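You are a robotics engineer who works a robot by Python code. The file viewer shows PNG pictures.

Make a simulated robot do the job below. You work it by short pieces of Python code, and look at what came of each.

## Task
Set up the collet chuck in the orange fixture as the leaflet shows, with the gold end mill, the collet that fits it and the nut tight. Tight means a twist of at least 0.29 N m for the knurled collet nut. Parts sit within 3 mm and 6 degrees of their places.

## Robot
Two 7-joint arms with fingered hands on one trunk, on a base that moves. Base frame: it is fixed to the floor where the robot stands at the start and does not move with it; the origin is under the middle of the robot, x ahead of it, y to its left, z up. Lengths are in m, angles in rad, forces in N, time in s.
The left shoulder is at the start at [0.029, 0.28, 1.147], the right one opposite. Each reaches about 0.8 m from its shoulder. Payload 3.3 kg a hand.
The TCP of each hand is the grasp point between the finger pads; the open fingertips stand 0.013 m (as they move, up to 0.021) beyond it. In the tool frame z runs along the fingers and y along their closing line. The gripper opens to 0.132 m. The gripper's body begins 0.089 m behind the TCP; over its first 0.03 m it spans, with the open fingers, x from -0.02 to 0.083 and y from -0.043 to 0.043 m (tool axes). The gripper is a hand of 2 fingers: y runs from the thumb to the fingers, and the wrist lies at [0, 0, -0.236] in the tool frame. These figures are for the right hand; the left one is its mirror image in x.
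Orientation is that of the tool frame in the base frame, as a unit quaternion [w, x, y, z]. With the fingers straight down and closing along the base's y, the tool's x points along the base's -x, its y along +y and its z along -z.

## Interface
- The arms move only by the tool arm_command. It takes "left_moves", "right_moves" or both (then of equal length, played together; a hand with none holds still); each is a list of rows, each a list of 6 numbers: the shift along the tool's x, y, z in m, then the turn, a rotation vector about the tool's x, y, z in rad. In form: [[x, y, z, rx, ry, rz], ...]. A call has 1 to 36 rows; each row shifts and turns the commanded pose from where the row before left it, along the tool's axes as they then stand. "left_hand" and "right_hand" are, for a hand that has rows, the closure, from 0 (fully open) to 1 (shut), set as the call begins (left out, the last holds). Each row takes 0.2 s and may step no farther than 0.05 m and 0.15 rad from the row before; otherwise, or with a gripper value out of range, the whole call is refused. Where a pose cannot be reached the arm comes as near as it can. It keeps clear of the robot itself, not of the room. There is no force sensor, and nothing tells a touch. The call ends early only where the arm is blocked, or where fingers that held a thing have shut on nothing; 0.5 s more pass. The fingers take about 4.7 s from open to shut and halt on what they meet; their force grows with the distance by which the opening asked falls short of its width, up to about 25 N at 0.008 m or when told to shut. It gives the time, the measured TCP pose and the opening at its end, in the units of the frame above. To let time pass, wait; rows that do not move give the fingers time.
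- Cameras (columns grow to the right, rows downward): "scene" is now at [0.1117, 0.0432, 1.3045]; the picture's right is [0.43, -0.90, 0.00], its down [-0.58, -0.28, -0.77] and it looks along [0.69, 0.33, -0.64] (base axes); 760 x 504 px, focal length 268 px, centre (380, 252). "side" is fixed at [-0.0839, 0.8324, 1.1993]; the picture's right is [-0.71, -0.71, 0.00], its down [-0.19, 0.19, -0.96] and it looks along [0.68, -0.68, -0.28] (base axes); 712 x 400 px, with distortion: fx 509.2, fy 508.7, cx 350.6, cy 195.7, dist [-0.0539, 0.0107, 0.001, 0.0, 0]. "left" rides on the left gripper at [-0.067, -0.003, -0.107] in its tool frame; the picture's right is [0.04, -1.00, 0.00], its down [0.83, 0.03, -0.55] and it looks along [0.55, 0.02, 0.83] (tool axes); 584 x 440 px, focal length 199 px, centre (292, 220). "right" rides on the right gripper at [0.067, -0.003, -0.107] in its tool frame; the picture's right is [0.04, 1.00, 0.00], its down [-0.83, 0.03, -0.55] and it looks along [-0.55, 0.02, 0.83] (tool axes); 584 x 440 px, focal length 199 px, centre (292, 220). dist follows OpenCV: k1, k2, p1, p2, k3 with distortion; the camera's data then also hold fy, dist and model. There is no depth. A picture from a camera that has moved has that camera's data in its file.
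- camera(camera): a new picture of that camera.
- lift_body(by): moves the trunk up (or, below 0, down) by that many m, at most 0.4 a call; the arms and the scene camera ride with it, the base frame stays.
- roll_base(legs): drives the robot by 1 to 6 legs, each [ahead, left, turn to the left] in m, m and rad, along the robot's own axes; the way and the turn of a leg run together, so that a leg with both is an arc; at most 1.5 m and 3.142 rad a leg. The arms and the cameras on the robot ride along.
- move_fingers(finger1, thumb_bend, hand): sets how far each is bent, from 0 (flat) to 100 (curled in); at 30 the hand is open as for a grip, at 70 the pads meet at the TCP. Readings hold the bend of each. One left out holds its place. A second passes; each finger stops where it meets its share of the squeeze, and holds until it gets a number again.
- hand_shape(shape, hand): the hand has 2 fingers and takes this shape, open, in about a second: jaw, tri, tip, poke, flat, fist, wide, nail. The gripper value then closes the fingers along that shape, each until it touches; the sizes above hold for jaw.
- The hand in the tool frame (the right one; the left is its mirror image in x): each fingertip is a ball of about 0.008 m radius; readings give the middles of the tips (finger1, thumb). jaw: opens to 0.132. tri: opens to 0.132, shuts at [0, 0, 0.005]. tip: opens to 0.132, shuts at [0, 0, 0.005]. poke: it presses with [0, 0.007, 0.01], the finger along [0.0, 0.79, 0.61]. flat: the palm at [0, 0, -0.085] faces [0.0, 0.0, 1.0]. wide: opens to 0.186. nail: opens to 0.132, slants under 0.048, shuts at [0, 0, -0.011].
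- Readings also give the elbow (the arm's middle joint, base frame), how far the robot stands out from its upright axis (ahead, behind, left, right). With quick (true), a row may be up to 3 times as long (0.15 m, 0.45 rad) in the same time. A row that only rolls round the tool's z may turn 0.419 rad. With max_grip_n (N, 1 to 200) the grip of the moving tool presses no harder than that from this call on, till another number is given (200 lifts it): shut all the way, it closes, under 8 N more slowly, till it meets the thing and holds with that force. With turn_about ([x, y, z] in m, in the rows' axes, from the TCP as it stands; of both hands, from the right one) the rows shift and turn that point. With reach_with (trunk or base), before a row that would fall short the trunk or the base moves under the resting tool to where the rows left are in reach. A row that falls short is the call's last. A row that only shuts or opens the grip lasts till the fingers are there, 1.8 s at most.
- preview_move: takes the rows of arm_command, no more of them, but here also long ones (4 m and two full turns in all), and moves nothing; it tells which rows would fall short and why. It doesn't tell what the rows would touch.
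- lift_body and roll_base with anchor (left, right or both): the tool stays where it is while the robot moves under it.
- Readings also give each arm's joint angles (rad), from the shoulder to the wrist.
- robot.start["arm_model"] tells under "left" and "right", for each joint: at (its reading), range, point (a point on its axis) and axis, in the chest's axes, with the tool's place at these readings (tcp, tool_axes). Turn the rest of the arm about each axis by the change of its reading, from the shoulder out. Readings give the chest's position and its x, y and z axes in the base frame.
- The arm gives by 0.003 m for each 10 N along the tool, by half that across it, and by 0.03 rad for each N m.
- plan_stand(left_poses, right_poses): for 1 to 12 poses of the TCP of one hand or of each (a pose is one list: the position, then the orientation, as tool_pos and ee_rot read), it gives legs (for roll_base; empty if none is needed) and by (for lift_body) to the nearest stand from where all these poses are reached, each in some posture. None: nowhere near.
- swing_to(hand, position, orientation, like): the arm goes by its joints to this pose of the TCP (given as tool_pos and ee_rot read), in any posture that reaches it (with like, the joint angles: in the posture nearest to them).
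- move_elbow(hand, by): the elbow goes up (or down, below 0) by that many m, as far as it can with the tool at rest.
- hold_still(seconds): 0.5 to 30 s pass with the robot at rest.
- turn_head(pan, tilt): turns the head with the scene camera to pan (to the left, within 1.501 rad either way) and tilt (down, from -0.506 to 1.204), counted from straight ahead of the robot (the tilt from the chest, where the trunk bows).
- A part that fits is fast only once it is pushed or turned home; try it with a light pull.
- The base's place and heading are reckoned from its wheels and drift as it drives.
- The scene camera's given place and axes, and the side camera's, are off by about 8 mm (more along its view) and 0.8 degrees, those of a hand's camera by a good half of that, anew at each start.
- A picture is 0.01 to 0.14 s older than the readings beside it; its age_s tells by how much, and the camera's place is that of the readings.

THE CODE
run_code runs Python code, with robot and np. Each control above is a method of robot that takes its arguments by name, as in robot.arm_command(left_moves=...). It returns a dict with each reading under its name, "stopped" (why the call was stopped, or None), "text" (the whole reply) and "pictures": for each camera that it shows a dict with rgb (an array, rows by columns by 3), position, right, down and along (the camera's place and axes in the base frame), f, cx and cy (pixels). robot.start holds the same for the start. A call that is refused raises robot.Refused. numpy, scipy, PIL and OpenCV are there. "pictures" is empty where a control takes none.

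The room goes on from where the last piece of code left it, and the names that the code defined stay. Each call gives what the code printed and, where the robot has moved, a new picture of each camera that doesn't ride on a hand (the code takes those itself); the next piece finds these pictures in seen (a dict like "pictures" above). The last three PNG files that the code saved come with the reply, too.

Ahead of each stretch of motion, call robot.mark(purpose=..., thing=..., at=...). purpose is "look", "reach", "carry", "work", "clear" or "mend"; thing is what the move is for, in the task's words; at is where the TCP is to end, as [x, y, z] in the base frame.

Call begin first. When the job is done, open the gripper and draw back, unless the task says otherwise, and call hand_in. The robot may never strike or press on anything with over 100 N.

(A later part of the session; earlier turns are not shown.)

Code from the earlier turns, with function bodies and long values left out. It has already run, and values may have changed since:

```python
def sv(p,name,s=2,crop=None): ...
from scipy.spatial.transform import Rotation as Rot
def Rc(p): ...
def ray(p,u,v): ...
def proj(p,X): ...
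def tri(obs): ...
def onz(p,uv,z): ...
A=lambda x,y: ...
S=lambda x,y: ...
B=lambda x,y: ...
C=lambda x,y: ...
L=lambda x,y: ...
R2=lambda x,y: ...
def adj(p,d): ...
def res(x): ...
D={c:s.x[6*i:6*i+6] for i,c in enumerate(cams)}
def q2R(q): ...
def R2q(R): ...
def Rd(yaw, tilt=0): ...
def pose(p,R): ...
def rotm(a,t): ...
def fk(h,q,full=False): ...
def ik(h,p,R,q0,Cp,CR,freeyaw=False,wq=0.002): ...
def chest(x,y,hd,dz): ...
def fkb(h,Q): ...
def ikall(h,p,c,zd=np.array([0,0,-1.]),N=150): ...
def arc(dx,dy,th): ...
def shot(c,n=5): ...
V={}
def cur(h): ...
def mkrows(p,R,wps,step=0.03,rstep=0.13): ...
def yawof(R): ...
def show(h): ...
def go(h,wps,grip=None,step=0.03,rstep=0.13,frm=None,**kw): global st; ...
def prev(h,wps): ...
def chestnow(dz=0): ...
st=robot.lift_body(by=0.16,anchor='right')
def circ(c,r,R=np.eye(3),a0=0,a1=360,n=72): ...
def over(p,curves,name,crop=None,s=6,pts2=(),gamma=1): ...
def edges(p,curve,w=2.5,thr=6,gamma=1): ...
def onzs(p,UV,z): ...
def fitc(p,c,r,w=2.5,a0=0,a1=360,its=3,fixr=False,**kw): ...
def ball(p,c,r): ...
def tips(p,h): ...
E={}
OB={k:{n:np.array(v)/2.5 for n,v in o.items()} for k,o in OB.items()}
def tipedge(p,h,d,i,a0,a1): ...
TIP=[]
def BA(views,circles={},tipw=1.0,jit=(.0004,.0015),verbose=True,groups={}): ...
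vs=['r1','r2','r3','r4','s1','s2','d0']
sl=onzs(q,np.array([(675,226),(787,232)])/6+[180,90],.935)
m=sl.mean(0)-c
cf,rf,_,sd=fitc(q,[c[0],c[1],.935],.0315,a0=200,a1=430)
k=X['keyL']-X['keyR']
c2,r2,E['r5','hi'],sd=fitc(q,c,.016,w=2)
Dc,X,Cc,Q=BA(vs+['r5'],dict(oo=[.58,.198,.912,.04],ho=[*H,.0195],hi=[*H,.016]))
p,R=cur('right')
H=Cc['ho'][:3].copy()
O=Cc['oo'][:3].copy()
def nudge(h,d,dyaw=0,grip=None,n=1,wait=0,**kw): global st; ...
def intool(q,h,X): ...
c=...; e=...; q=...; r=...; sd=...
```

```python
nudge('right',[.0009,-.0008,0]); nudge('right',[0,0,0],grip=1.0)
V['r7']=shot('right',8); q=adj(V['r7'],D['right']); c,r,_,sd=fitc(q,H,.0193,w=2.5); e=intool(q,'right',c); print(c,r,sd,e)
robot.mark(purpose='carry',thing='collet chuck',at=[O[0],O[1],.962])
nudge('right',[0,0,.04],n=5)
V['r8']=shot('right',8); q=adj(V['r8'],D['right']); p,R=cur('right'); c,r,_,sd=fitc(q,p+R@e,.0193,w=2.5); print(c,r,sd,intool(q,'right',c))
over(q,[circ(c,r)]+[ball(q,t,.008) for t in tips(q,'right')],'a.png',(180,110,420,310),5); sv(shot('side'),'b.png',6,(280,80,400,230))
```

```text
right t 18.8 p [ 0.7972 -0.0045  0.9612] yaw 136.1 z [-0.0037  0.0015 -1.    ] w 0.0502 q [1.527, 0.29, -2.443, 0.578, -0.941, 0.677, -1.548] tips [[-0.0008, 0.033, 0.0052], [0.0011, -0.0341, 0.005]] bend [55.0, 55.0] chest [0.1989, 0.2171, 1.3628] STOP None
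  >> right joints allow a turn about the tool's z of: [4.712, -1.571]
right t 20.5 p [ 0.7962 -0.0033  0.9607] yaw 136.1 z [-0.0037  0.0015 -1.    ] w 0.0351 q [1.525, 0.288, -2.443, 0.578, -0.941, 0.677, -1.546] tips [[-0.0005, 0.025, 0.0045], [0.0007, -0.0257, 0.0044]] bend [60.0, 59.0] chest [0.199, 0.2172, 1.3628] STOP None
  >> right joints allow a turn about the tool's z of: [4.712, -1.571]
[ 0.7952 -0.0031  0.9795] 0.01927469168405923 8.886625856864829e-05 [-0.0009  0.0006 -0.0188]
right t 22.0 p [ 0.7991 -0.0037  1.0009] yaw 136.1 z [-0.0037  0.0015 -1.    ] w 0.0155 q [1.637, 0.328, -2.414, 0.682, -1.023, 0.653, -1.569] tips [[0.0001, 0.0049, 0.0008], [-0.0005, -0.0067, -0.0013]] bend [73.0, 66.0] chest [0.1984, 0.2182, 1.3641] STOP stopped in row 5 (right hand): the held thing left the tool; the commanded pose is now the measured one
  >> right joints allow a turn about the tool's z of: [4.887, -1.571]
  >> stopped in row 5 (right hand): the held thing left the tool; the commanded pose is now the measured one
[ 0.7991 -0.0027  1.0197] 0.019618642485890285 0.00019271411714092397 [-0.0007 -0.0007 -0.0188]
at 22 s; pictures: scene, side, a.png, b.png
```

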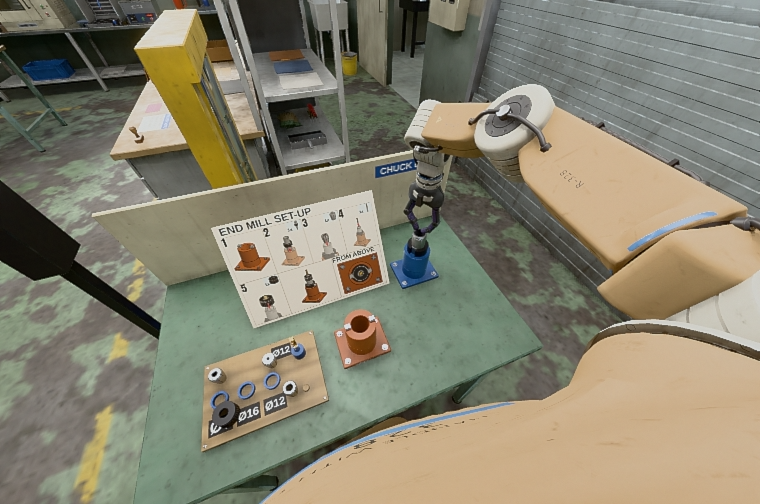

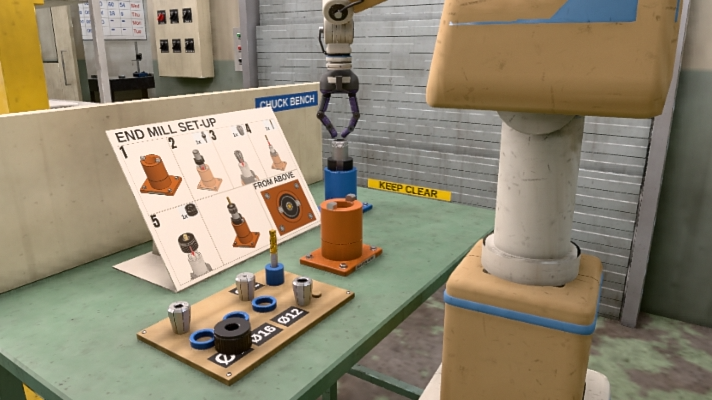

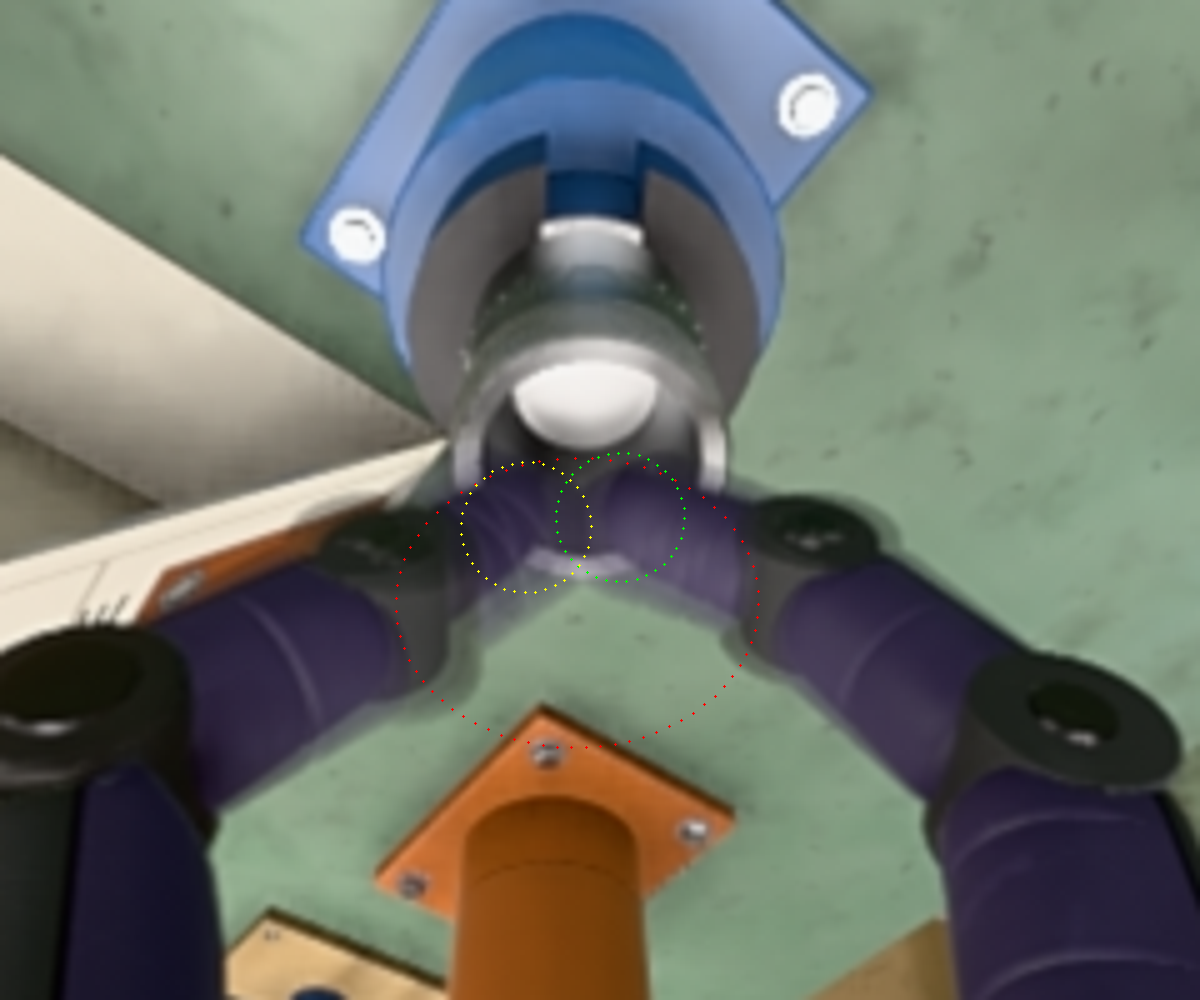

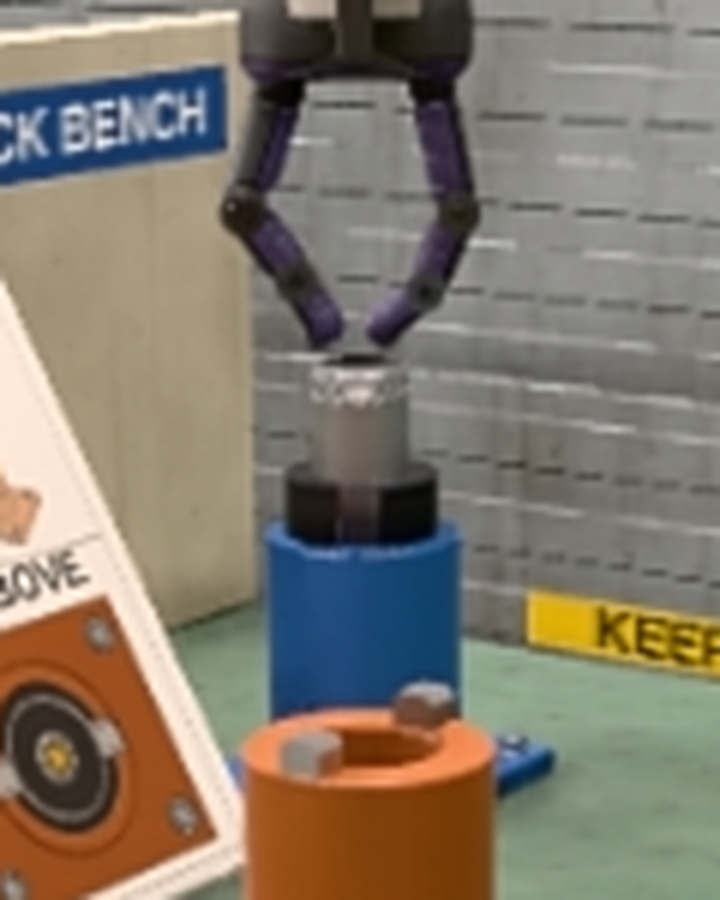

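```python
ims=[]
for k in ['r4','r5','r6','r7','r8']:
    q=adj(V[k],D['right']); cb,rb,_,sd=fitc(q,[H[0],H[1],.909],.0397,a0=220,a1=410); cf,rf,_,sd2=fitc(q,[H[0],H[1],.936],.031,a0=220,a1=410,w=2); c,r,_,sd3=fitc(q,H,.0193)
    R=q2R(q['st']['right_ee_rot']); print(k,'stand',cb,round(rb,4),'flange',R.T@(cf-cb),round(rf,4),'top',R.T@(c-cb),round(r,4),'stand in tool',intool(q,'right',cb),'cam in tool',intool(V[k],'right',V[k]['position']))
    if k in('r6','r7'): over(q,[circ(cb,rb),circ(cf,rf)]+[ball(q,t,.008) for t in tips(q,'right')],k+'.png',(200,100,400,290),6,gamma=.7)
```

```text
r4 stand [ 0.794  -0.0031  0.909 ] 0.0407 flange [ 0.002  -0.0003 -0.027 ] 0.0313 top [ 0.0009 -0.0003 -0.0705] 0.0194 stand in tool [0.0043 0.0056 0.1122] cam in tool [ 0.0668 -0.0032 -0.1091]
r5 stand [ 0.795  -0.0021  0.909 ] 0.0402 flange [-0.0003 -0.0001 -0.027 ] 0.0316 top [ 0.0005 -0.0001 -0.0705] 0.0192 stand in tool [ 0.0021 -0.0017  0.0594] cam in tool [ 0.0662 -0.0036 -0.106 ]
r6 stand [ 0.7953 -0.0035  0.909 ] 0.0404 flange [ 0.002  0.    -0.027] 0.031 top [ 0.0004  0.0002 -0.0705] 0.0192 stand in tool [ 0.0017 -0.0005  0.053 ] cam in tool [ 0.0682 -0.0037 -0.1061]
r7 stand [ 0.7948 -0.0026  0.909 ] 0.0406 flange [ 0.0021  0.0001 -0.027 ] 0.0312 top [ 0.0004  0.0002 -0.0705] 0.0193 stand in tool [-0.0013  0.0004  0.0517] cam in tool [ 0.0668 -0.0034 -0.1075]
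r8 stand [ 0.7943 -0.0021  0.909 ] 0.0411 flange [ 0.0016 -0.0003 -0.027 ] 0.0317 top [ 0.0002 -0.0002 -0.0705] 0.0195 stand in tool [-0.0043  0.002   0.0919] cam in tool [ 0.0661 -0.0025 -0.1089]
at 22 s; pictures: r6.png, r7.png
```

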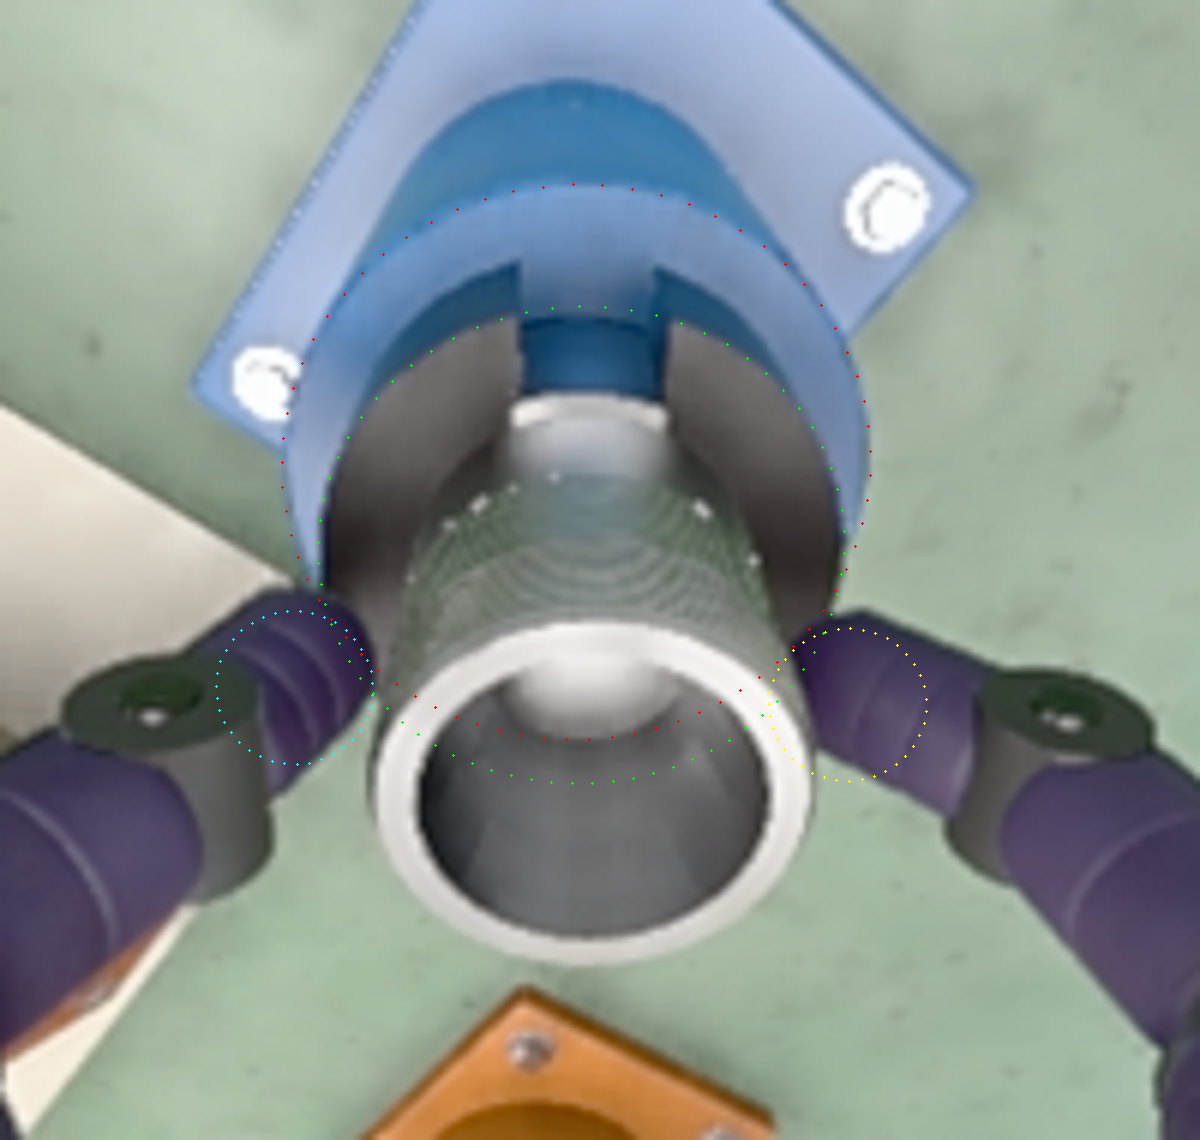

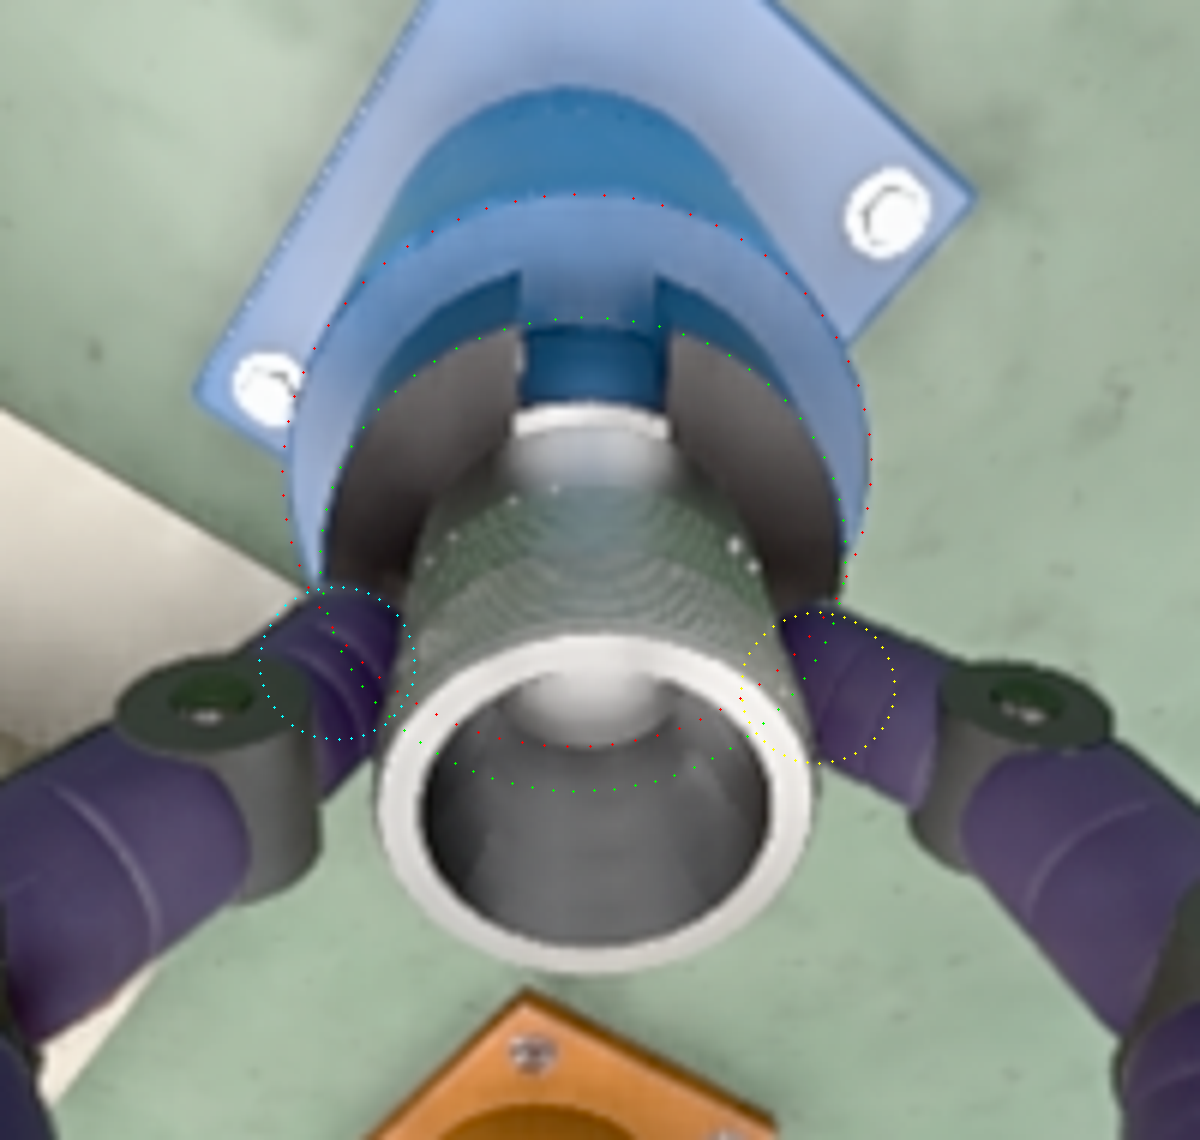

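```python
for k in ['r1','r2','r3','r4','r5','r6','r7','r8']:
    print(k,intool(V[k],'right',V[k]['position']),(q2R(V[k]['st']['right_ee_rot']).T@Rc(V[k])).T.ravel())
print(intool(V['l1'],'left',V['l1']['position']),(q2R(V['l1']['st']['left_ee_rot']).T@Rc(V['l1'])).T.ravel())
RcT=Rot.from_matrix([q2R(V[k]['st']['right_ee_rot']).T@Rc(V[k]) for k in ['r1','r2','r3','r4','r5','r6','r7','r8']]).mean().as_matrix(); print(RcT.T)
M=np.diag([-1.,1,1])
CT={'right':(np.array([.0667,-.003,-.1072]),RcT),'left':(np.array([-.0667,-.003,-.1072]),M@RcT@M)}
def toolof(p):
    t,Rr=CT[p['cam']]; R=Rot.from_matrix(p.get('R0',Rc(p))@Rr.T).as_matrix(); return p.get('p0',p['position'])-R@t,R
def adj(p,d):
    q=dict(p); q.setdefault('p0',p['position']); q.setdefault('R0',Rc(p)); R=Rc(p)@Rot.from_rotvec(d[3:]).as_matrix(); q['position']=p['position']+Rc(p)@d[:3]; q['right'],q['down'],q['along']=R.T; return q
def intool(q,h,X): p,R=toolof(q); return R.T@(X-p)
def tips(p,h): t,R=toolof(p); return t+np.array(p['st'][h+'_fingertips'])@R.T
q=adj(V['r7'],D['right']); _,_,E['r7','ho'],_=fitc(q,H,.0193);_,_,E['r7','hi'],_=fitc(q,H,.0158)
OB['r7']={n:np.array(v)/6+[200,100] for n,v in dict(bFR=(888,214),oBR=(531,1053)).items()}
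Dc,X,Cc,Q=BA(vs+['r5','r7'],dict(oo=[.58,.198,.912,.04],ho=[*H,.0195],hi=[*H,.016]),jit=(.0006,.0015))
D.update(Dc); H=Cc['ho'][:3].copy(); O=Cc['oo'][:3].copy(); W1=dict(X)
for k in ['r4','r5','r6','r7','r8']:
    q=adj(V[k],D['right']); c,r,_,sd3=fitc(q,H,.0193); print(k,c,round(r,4),intool(q,'right',c),toolof(q)[0])
over(q,[circ(c,r)],'a.png',(200,100,400,290),6,gamma=.7)
print(robot.preview_move(right_moves=[[0,0,0,0,0,0]])['text'])
```

```text
r1 [ 0.0666 -0.0031 -0.1076] [ 0.0421  0.9991  0.0029 -0.8316  0.0366 -0.5541 -0.5536  0.021   0.8324]
r2 [ 0.0668 -0.0046 -0.1092] [ 0.0404  0.9991 -0.0004 -0.8328  0.0335 -0.5526 -0.5521  0.0227  0.8335]
r3 [ 0.0657 -0.0042 -0.1072] [ 0.0398  0.9992 -0.0001 -0.8323  0.0333 -0.5535 -0.5529  0.022   0.8329]
r4 [ 0.0668 -0.0032 -0.1091] [ 0.0432  0.9991 -0.0014 -0.833   0.0353 -0.5522 -0.5516  0.0251  0.8337]
r5 [ 0.0662 -0.0036 -0.106 ] [ 0.0401  0.9993 -0.0005 -0.8322  0.0331 -0.5533 -0.5529  0.0227  0.8329]
r6 [ 0.0682 -0.0037 -0.1061] [ 0.0404  0.9991 -0.0005 -0.8337  0.0334 -0.5511 -0.5507  0.0226  0.8343]
r7 [ 0.0668 -0.0034 -0.1075] [ 0.0414  0.9991 -0.0023 -0.8324  0.0333 -0.5532 -0.5526  0.0249  0.8331]
r8 [ 0.0661 -0.0025 -0.1089] [ 0.0397  0.9991 -0.0007 -0.8319  0.0326 -0.5538 -0.5533  0.0225  0.8326]
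[-0.0667 -0.0017 -0.1059] [ 0.0389 -0.9993 -0.001   0.8335  0.0331 -0.5516  0.5513  0.0206  0.8341]
[[ 0.0409  0.9992 -0.0004]
 [-0.8325  0.0339 -0.553 ]
 [-0.5525  0.0229  0.8332]]
cost 96.15029534115087 [('r1', 'keyR', array([0.7, 0.9])), ('r2', 'oFR', array([0.1, 1.2])), ('r4', 'keyR', array([ 1.1, -0.1])), ('r4', 'tBR', array([-0.8,  0.2]))]
right [-0.0029 -0.0012  0.0037  0.0014 -0.0013  0.0015] [0.0005 0.0005 0.001  0.0017 0.0018 0.0018]
scene [ 0.0054 -0.0025 -0.0181 -0.0063  0.0078  0.0055] [0.0025 0.0025 0.0016 0.0039 0.0039 0.0026]
side [-0.0002  0.0081 -0.0034 -0.0016 -0.0035  0.0062] [0.0024 0.0032 0.0026 0.0033 0.0027 0.0031]
{'oo': array([0.5835, 0.1988, 0.9097, 0.0397]), 'ho': array([ 0.7953, -0.0024,  0.98  ,  0.0193]), 'hi': array([ 0.7956, -0.0028,  0.9805,  0.0158])} {}
r4 [ 0.7948 -0.0034  0.98  ] 0.0194 [0.0049 0.0048 0.043 ] [0.7946 0.0033 1.023 ]
r5 [ 0.7956 -0.0022  0.98  ] 0.0192 [ 0.0031 -0.0013 -0.0127] [ 0.7924 -0.001   0.9673]
r6 [ 0.7959 -0.0038  0.98  ] 0.0192 [ 0.0003  0.0003 -0.0192] [ 0.7958 -0.0034  0.9607]
r7 [ 0.7953 -0.0029  0.98  ] 0.0193 [-0.001   0.0006 -0.019 ] [ 0.7964 -0.0032  0.961 ]
r8 [ 0.795  -0.0019  0.98  ] 0.0195 [-0.0034  0.0011  0.0228] [ 0.7982 -0.0035  1.0027]
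every row is in reach
right fingertips at the last pose, as now bent (base frame): [[0.791, -0.011, 0.995], [0.807, 0.005, 0.996]]
at 22 s; pictures: scene, side, a.png
```

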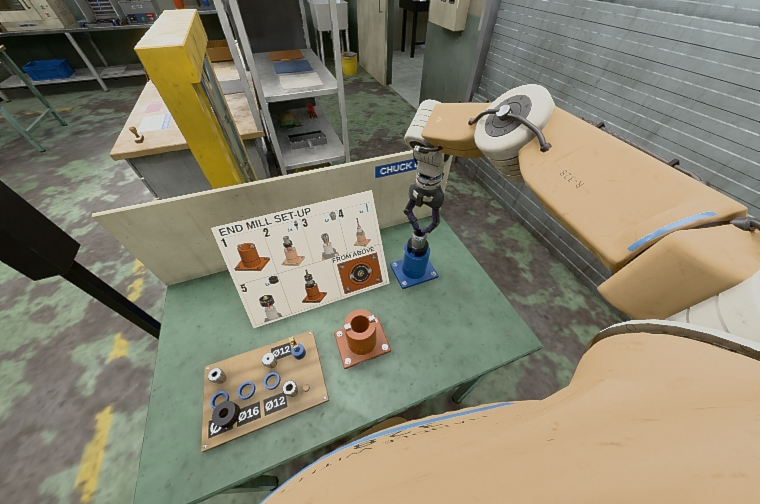

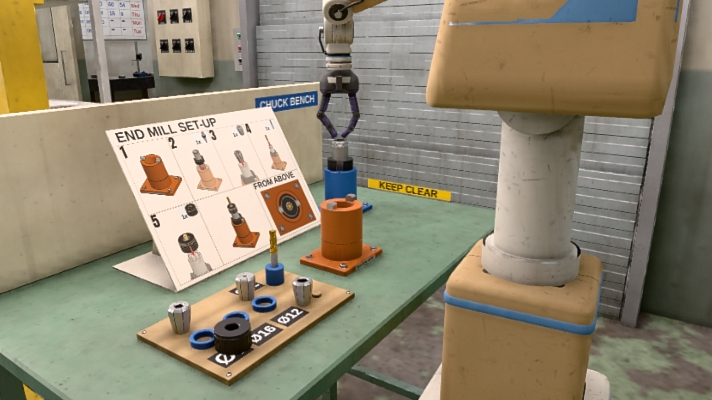

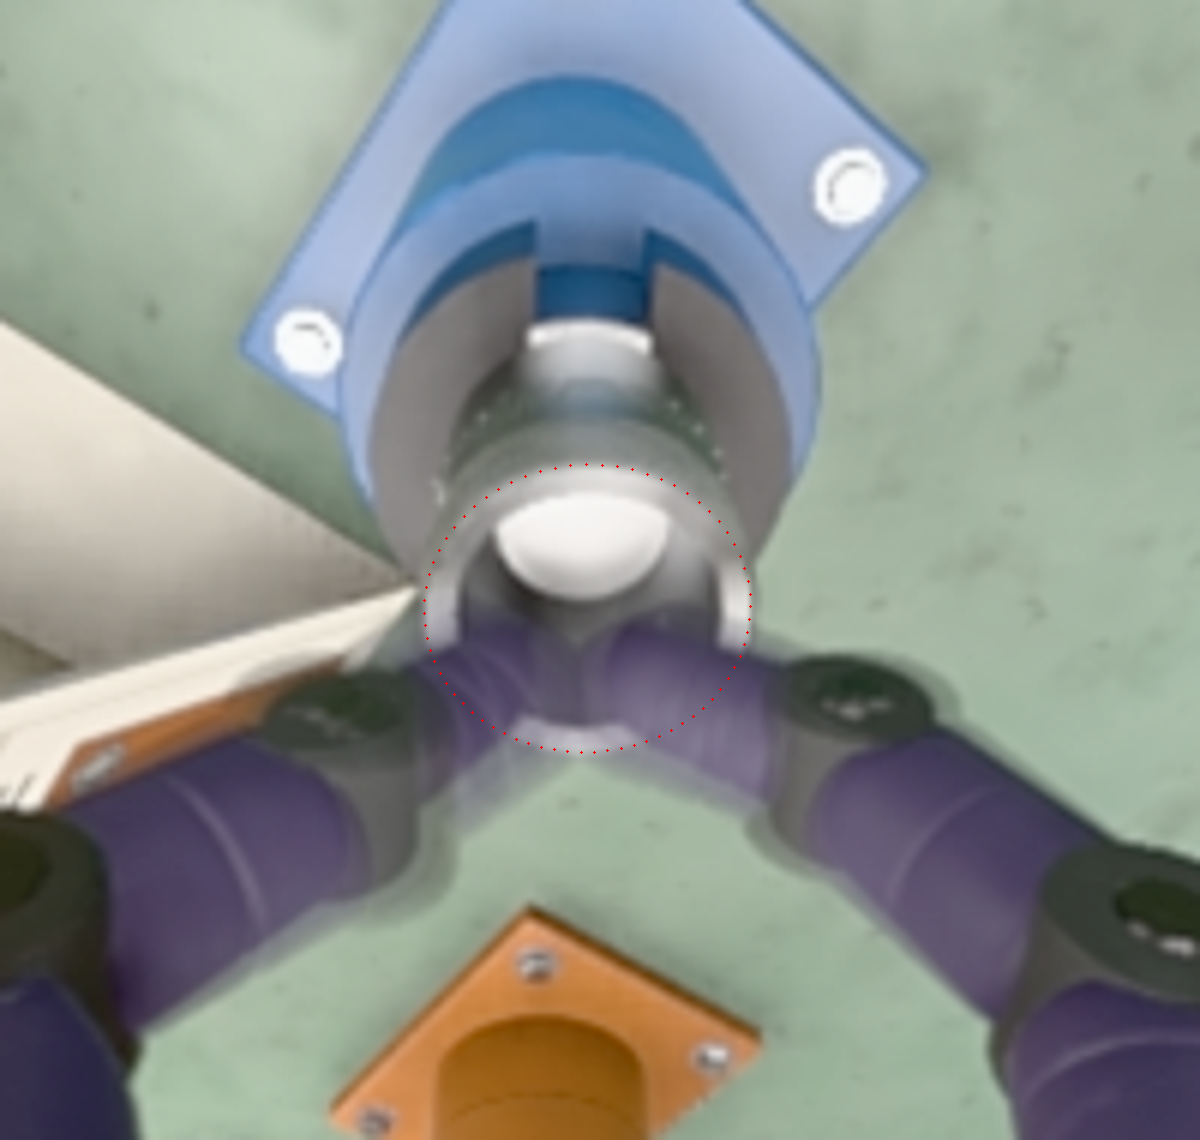

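```python
def cmdpos(h):
    p,R=cur(h); out=[]
    for i in range(4):
        d=np.ones(3)*(i-1.5)*.00025
        r=robot.preview_move(**{h+'_moves':[[float(a) for a in R.T@d]+[0,0,0]]}); t=[v for k,v in r.items() if 'fingertips' in k][0]; out.append(np.mean(t,0)-d)
    f=np.mean(st[h+'_fingertips'],0); f[0]=0
    return np.mean(out,0)-R@f
def go(h,wps,grip=None,step=0.03,rstep=0.13,frm=None,wait=0,pre=0,**kw):
    global st
    p,R=frm if frm is not None else (cmdpos(h),cur(h)[1]); rows=[[0]*6]*pre+mkrows(p,R,wps,step,rstep)+[[0]*6]*wait; a={h+'_moves':rows}
    if grip is not None: a[h+'_hand']=grip
    st=robot.arm_command(**a,**kw); show(h); return st
robot.mark(purpose='mend',thing='collet chuck',at=[.7954,-.0028,.953])
go('right',[([.7954,-.0028,1.0],Rd(100)),([.7954,-.0028,.953],Rd(100),.008)],grip=0.53,rstep=.055,frm=(np.array([.799,-.003,1.0005]),cur('right')[1]),wait=3)
V['r9']=shot('right',8); q=adj(V['r9'],D['right']); c,r,E['r9','ho'],sd=fitc(q,H,.0193,w=3); e=intool(q,'right',c); print(c,r,sd,e,toolof(q)[0])
over(q,[circ(c,r)]+[ball(q,t,.008) for t in tips(q,'right')],'a.png',(180,110,420,310),5); sv(shot('side'),'b.png',6,(280,80,400,230))
```

```text
right t 27.4 p [ 0.7941 -0.0049  0.952 ] yaw 99.8 z [ 0. -0. -1.] w 0.0616 q [1.45, 0.253, -2.325, 0.41, -1.063, 0.637, -1.077] tips [[0.0001, 0.0392, 0.0053], [-0.0003, -0.0386, 0.0048]] bend [51.0, 51.0] chest [0.1975, 0.2167, 1.3627] STOP None
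  >> right joints allow a turn about the tool's z of: [4.014, -2.269]
[ 0.7947 -0.0025  0.98  ] 0.019171311035316402 0.00012016817091648763 [-0.0025 -0.0018 -0.0268] [ 0.7934 -0.0053  0.9531]
at 27 s; pictures: scene, side, a.png, b.png
```

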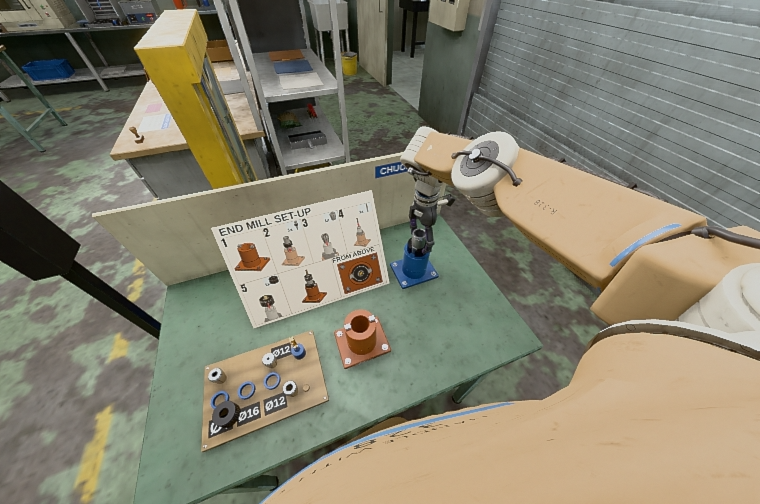

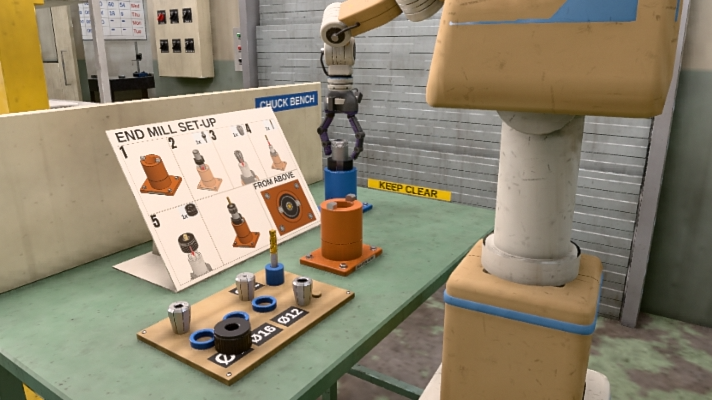

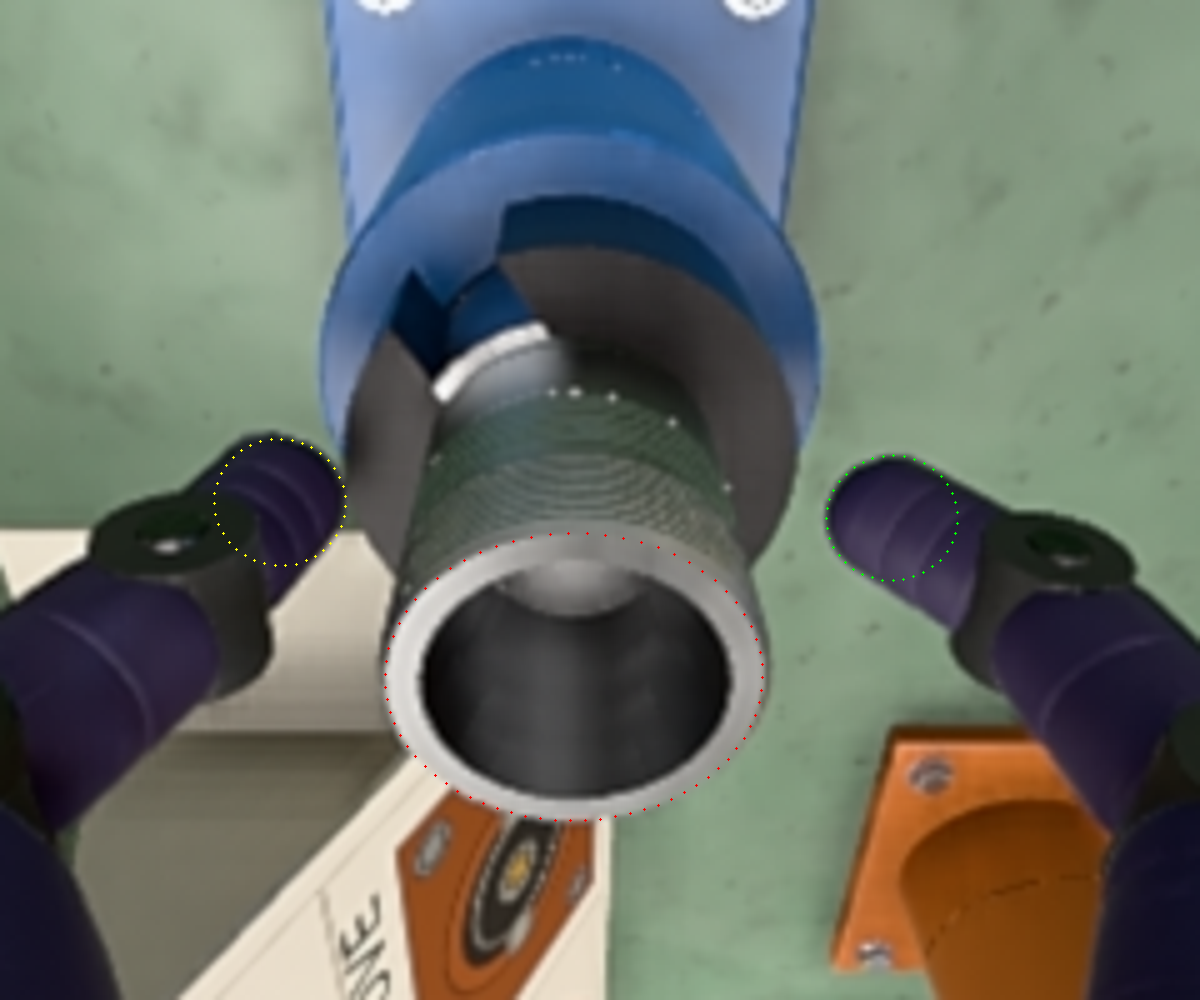

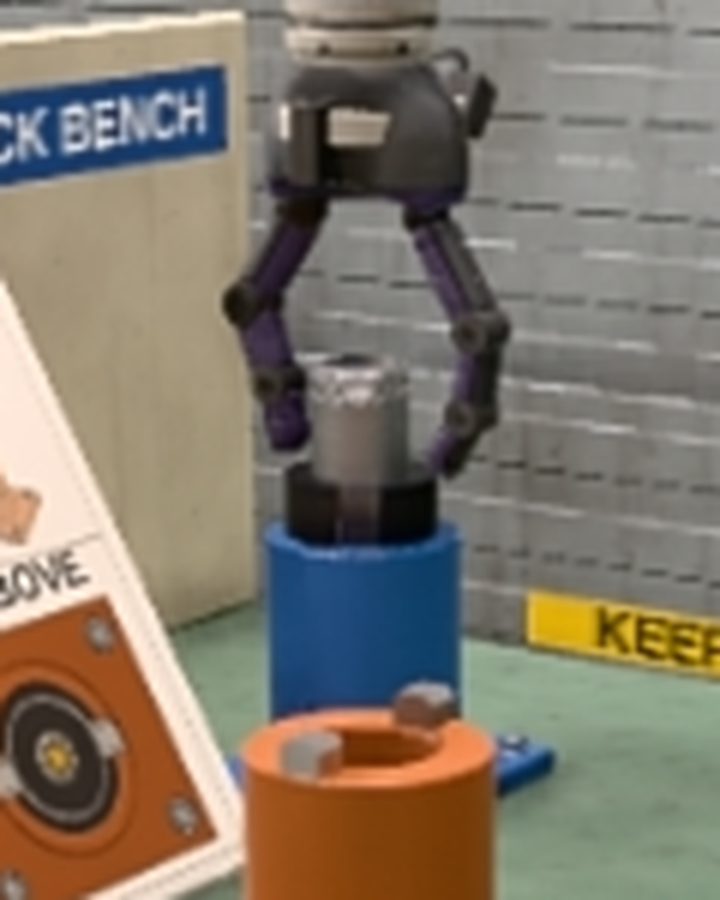

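```python
def fit3(q,c,r,w=3,**kw):
    # circle of known radius: scale along the ray gives the depth
    c1,r1,Ed,sd=fitc(q,c,r,w=w,**kw); return q['position']+(c1-q['position'])*r/r1,sd,len(Ed)
nudge('right',[.0011,.003,0],wait=2)
V['r10']=shot('right',8); q=adj(V['r10'],D['right']); c,sd,n=fit3(q,H,.01925); e=intool(q,'right',c); print(c,sd,n,e,toolof(q)[0])
if abs(e[0])<.001:
    nudge('right',[0,0,0],grip=1.0,wait=3,max_grip_n=200)
    V['r11']=shot('right',8); q=adj(V['r11'],D['right']); c,sd,n=fit3(q,H,.01925); e=intool(q,'right',c); print(c,sd,n,e,toolof(q)[0])
    robot.mark(purpose='carry',thing='collet chuck',at=[O[0],O[1],.953])
    nudge('right',[0,0,.012],n=6)
    V['r12']=shot('right',8); q=adj(V['r12'],D['right']); p,R=toolof(q)
    for g in [p+R@e,H]:
        c,sd,n=fit3(q,g,.01925); print(c,sd,n,intool(q,'right',c),p)
over(q,[circ(c,.01925)]+[ball(q,t,.008) for t in tips(q,'right')],'a.png',(180,110,420,310),5); sv(shot('side'),'b.png',6,(280,80,400,230))
```

```text
right t 28.1 p [ 0.7944 -0.0008  0.9533] yaw 99.8 z [-0.0013 -0.0015 -1.    ] w 0.0616 q [1.449, 0.237, -2.353, 0.4, -1.049, 0.661, -1.056] tips [[0.0001, 0.0392, 0.0053], [-0.0003, -0.0386, 0.0048]] bend [51.0, 51.0] chest [0.1975, 0.2169, 1.3627] STOP None
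  >> right joints allow a turn about the tool's z of: [4.014, -2.269]
[ 0.7955 -0.0019  0.9802] 0.00011661847834364607 69 [ 0.0016 -0.0009 -0.0261] [ 0.7944 -0.0005  0.9541]
at 28 s; pictures: scene, side, a.png, b.png
```

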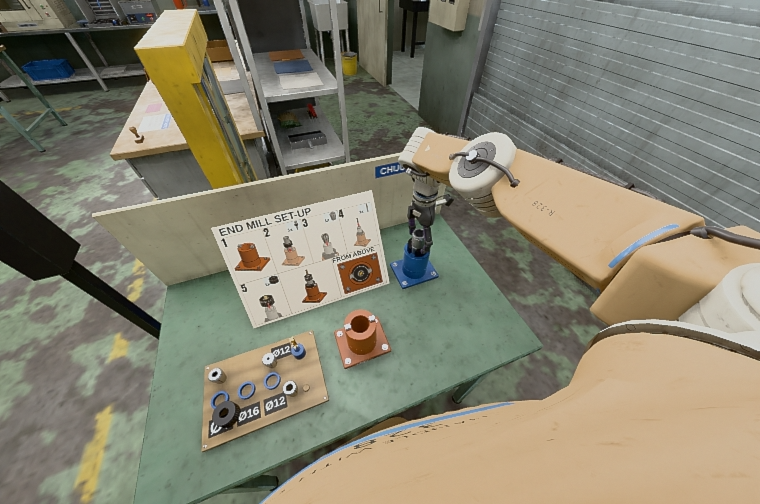

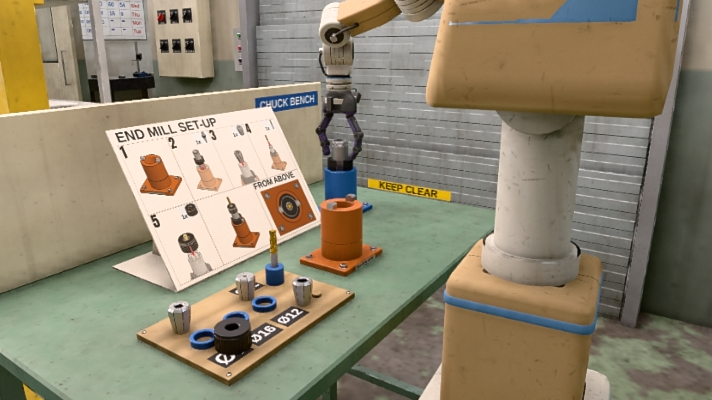

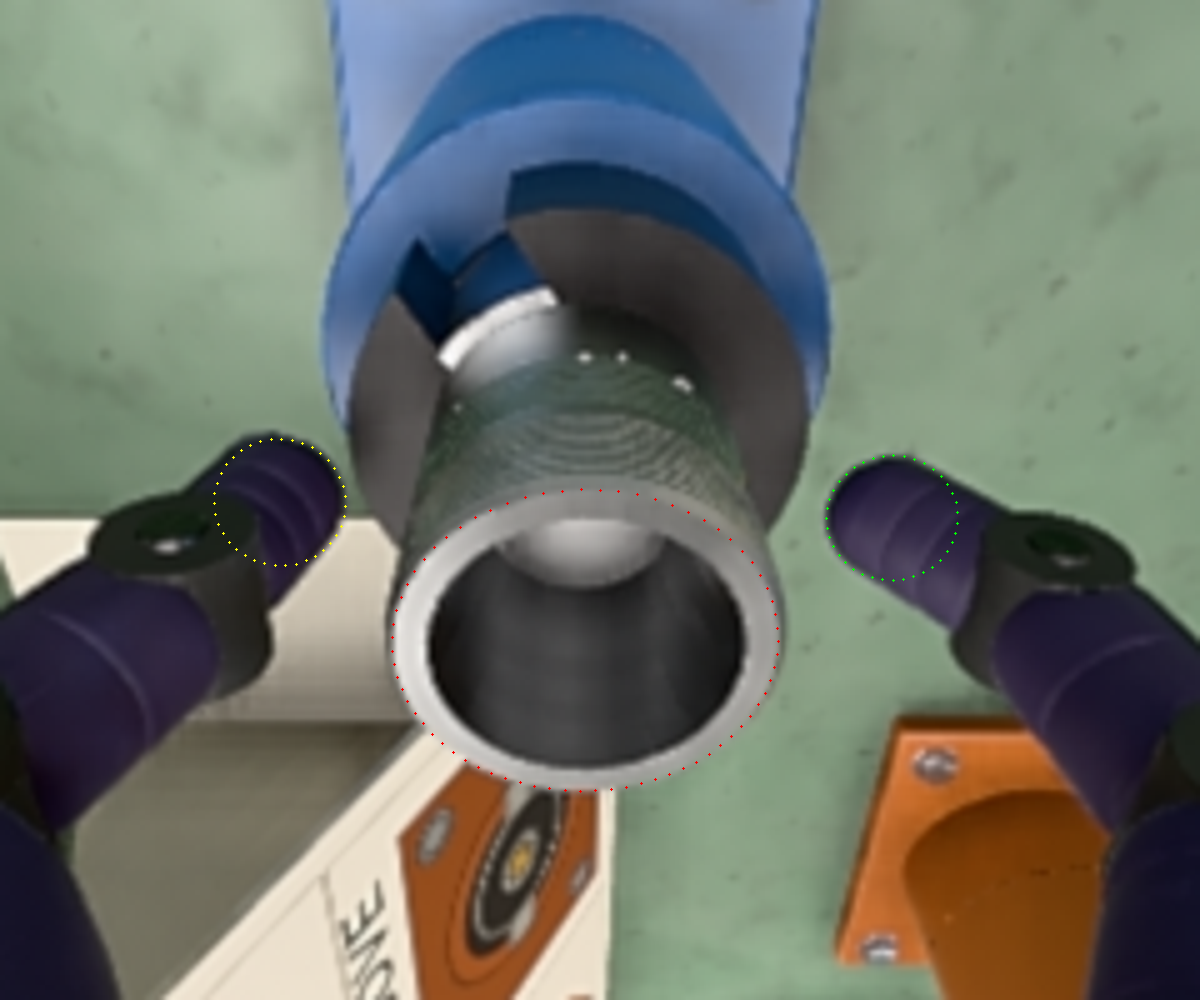

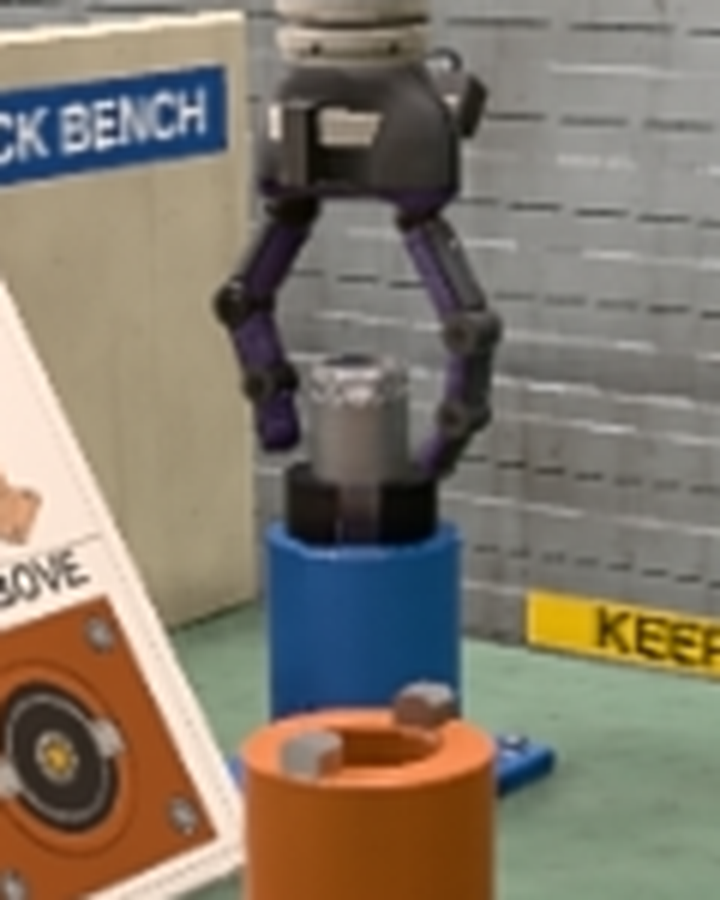

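```python
print('cmd',cmdpos('right'))
nudge('right',[.0005,-.0009,0],grip=1.0,wait=11,max_grip_n=200)
V['r11']=shot('right',8); q=adj(V['r11'],D['right']); c,sd,n=fit3(q,H,.01925); e=intool(q,'right',c); print(c,sd,n,e,toolof(q)[0])
if abs(e[0])<.0013:
    robot.mark(purpose='carry',thing='collet chuck',at=[O[0],O[1],.953])
    nudge('right',[0,0,.012],n=6)
    V['r12']=shot('right',8); q=adj(V['r12'],D['right']); p,R=toolof(q)
    for g in [p+R@e,H]:
        c,sd,n=fit3(q,g,.01925); print(c,sd,n,intool(q,'right',c),p)
over(q,[circ(c,.01925)]+[ball(q,t,.008) for t in tips(q,'right')],'a.png',(180,110,420,310),5); sv(shot('side'),'b.png',6,(280,80,400,230))
```

```text
cmd [ 0.7954 -0.0008  0.9543]
right t 31.3 p [ 0.7954 -0.0021  0.9538] yaw 99.8 z [ 0. -0. -1.] w 0.0335 q [1.449, 0.239, -2.351, 0.4, -1.047, 0.661, -1.058] tips [[-0.0001, 0.0244, 0.005], [-0.0006, -0.0245, 0.0035]] bend [60.0, 59.0] chest [0.198, 0.2169, 1.3638] STOP None
  >> right joints allow a turn about the tool's z of: [4.014, -2.269]
[0.7952 0.     0.9765] 0.00017559811286114226 32 [-0.0005  0.0009 -0.0226] [ 0.7962 -0.0003  0.954 ]
right t 33.0 p [ 0.7956 -0.0022  0.9677] yaw 99.8 z [ 0. -0. -1.] w 0.033 q [1.484, 0.264, -2.29, 0.44, -1.105, 0.609, -1.094] tips [[-0.0001, 0.0244, 0.005], [-0.0006, -0.0245, 0.0035]] bend [60.0, 60.0] chest [0.2007, 0.2167, 1.3639] STOP None
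  >> right joints allow a turn about the tool's z of: [4.189, -2.269]
[0.7967 0.0022 0.9857] 0.000146671080212289 35 [-0.0034  0.     -0.0188] [ 0.7973 -0.0012  0.9669]
[ 0.7938 -0.0006  0.976 ] 0.00015365864311792863 20 [-0.0011  0.0033 -0.0091] [ 0.7973 -0.0012  0.9669]
at 33 s; pictures: scene, side, a.png, b.png
```

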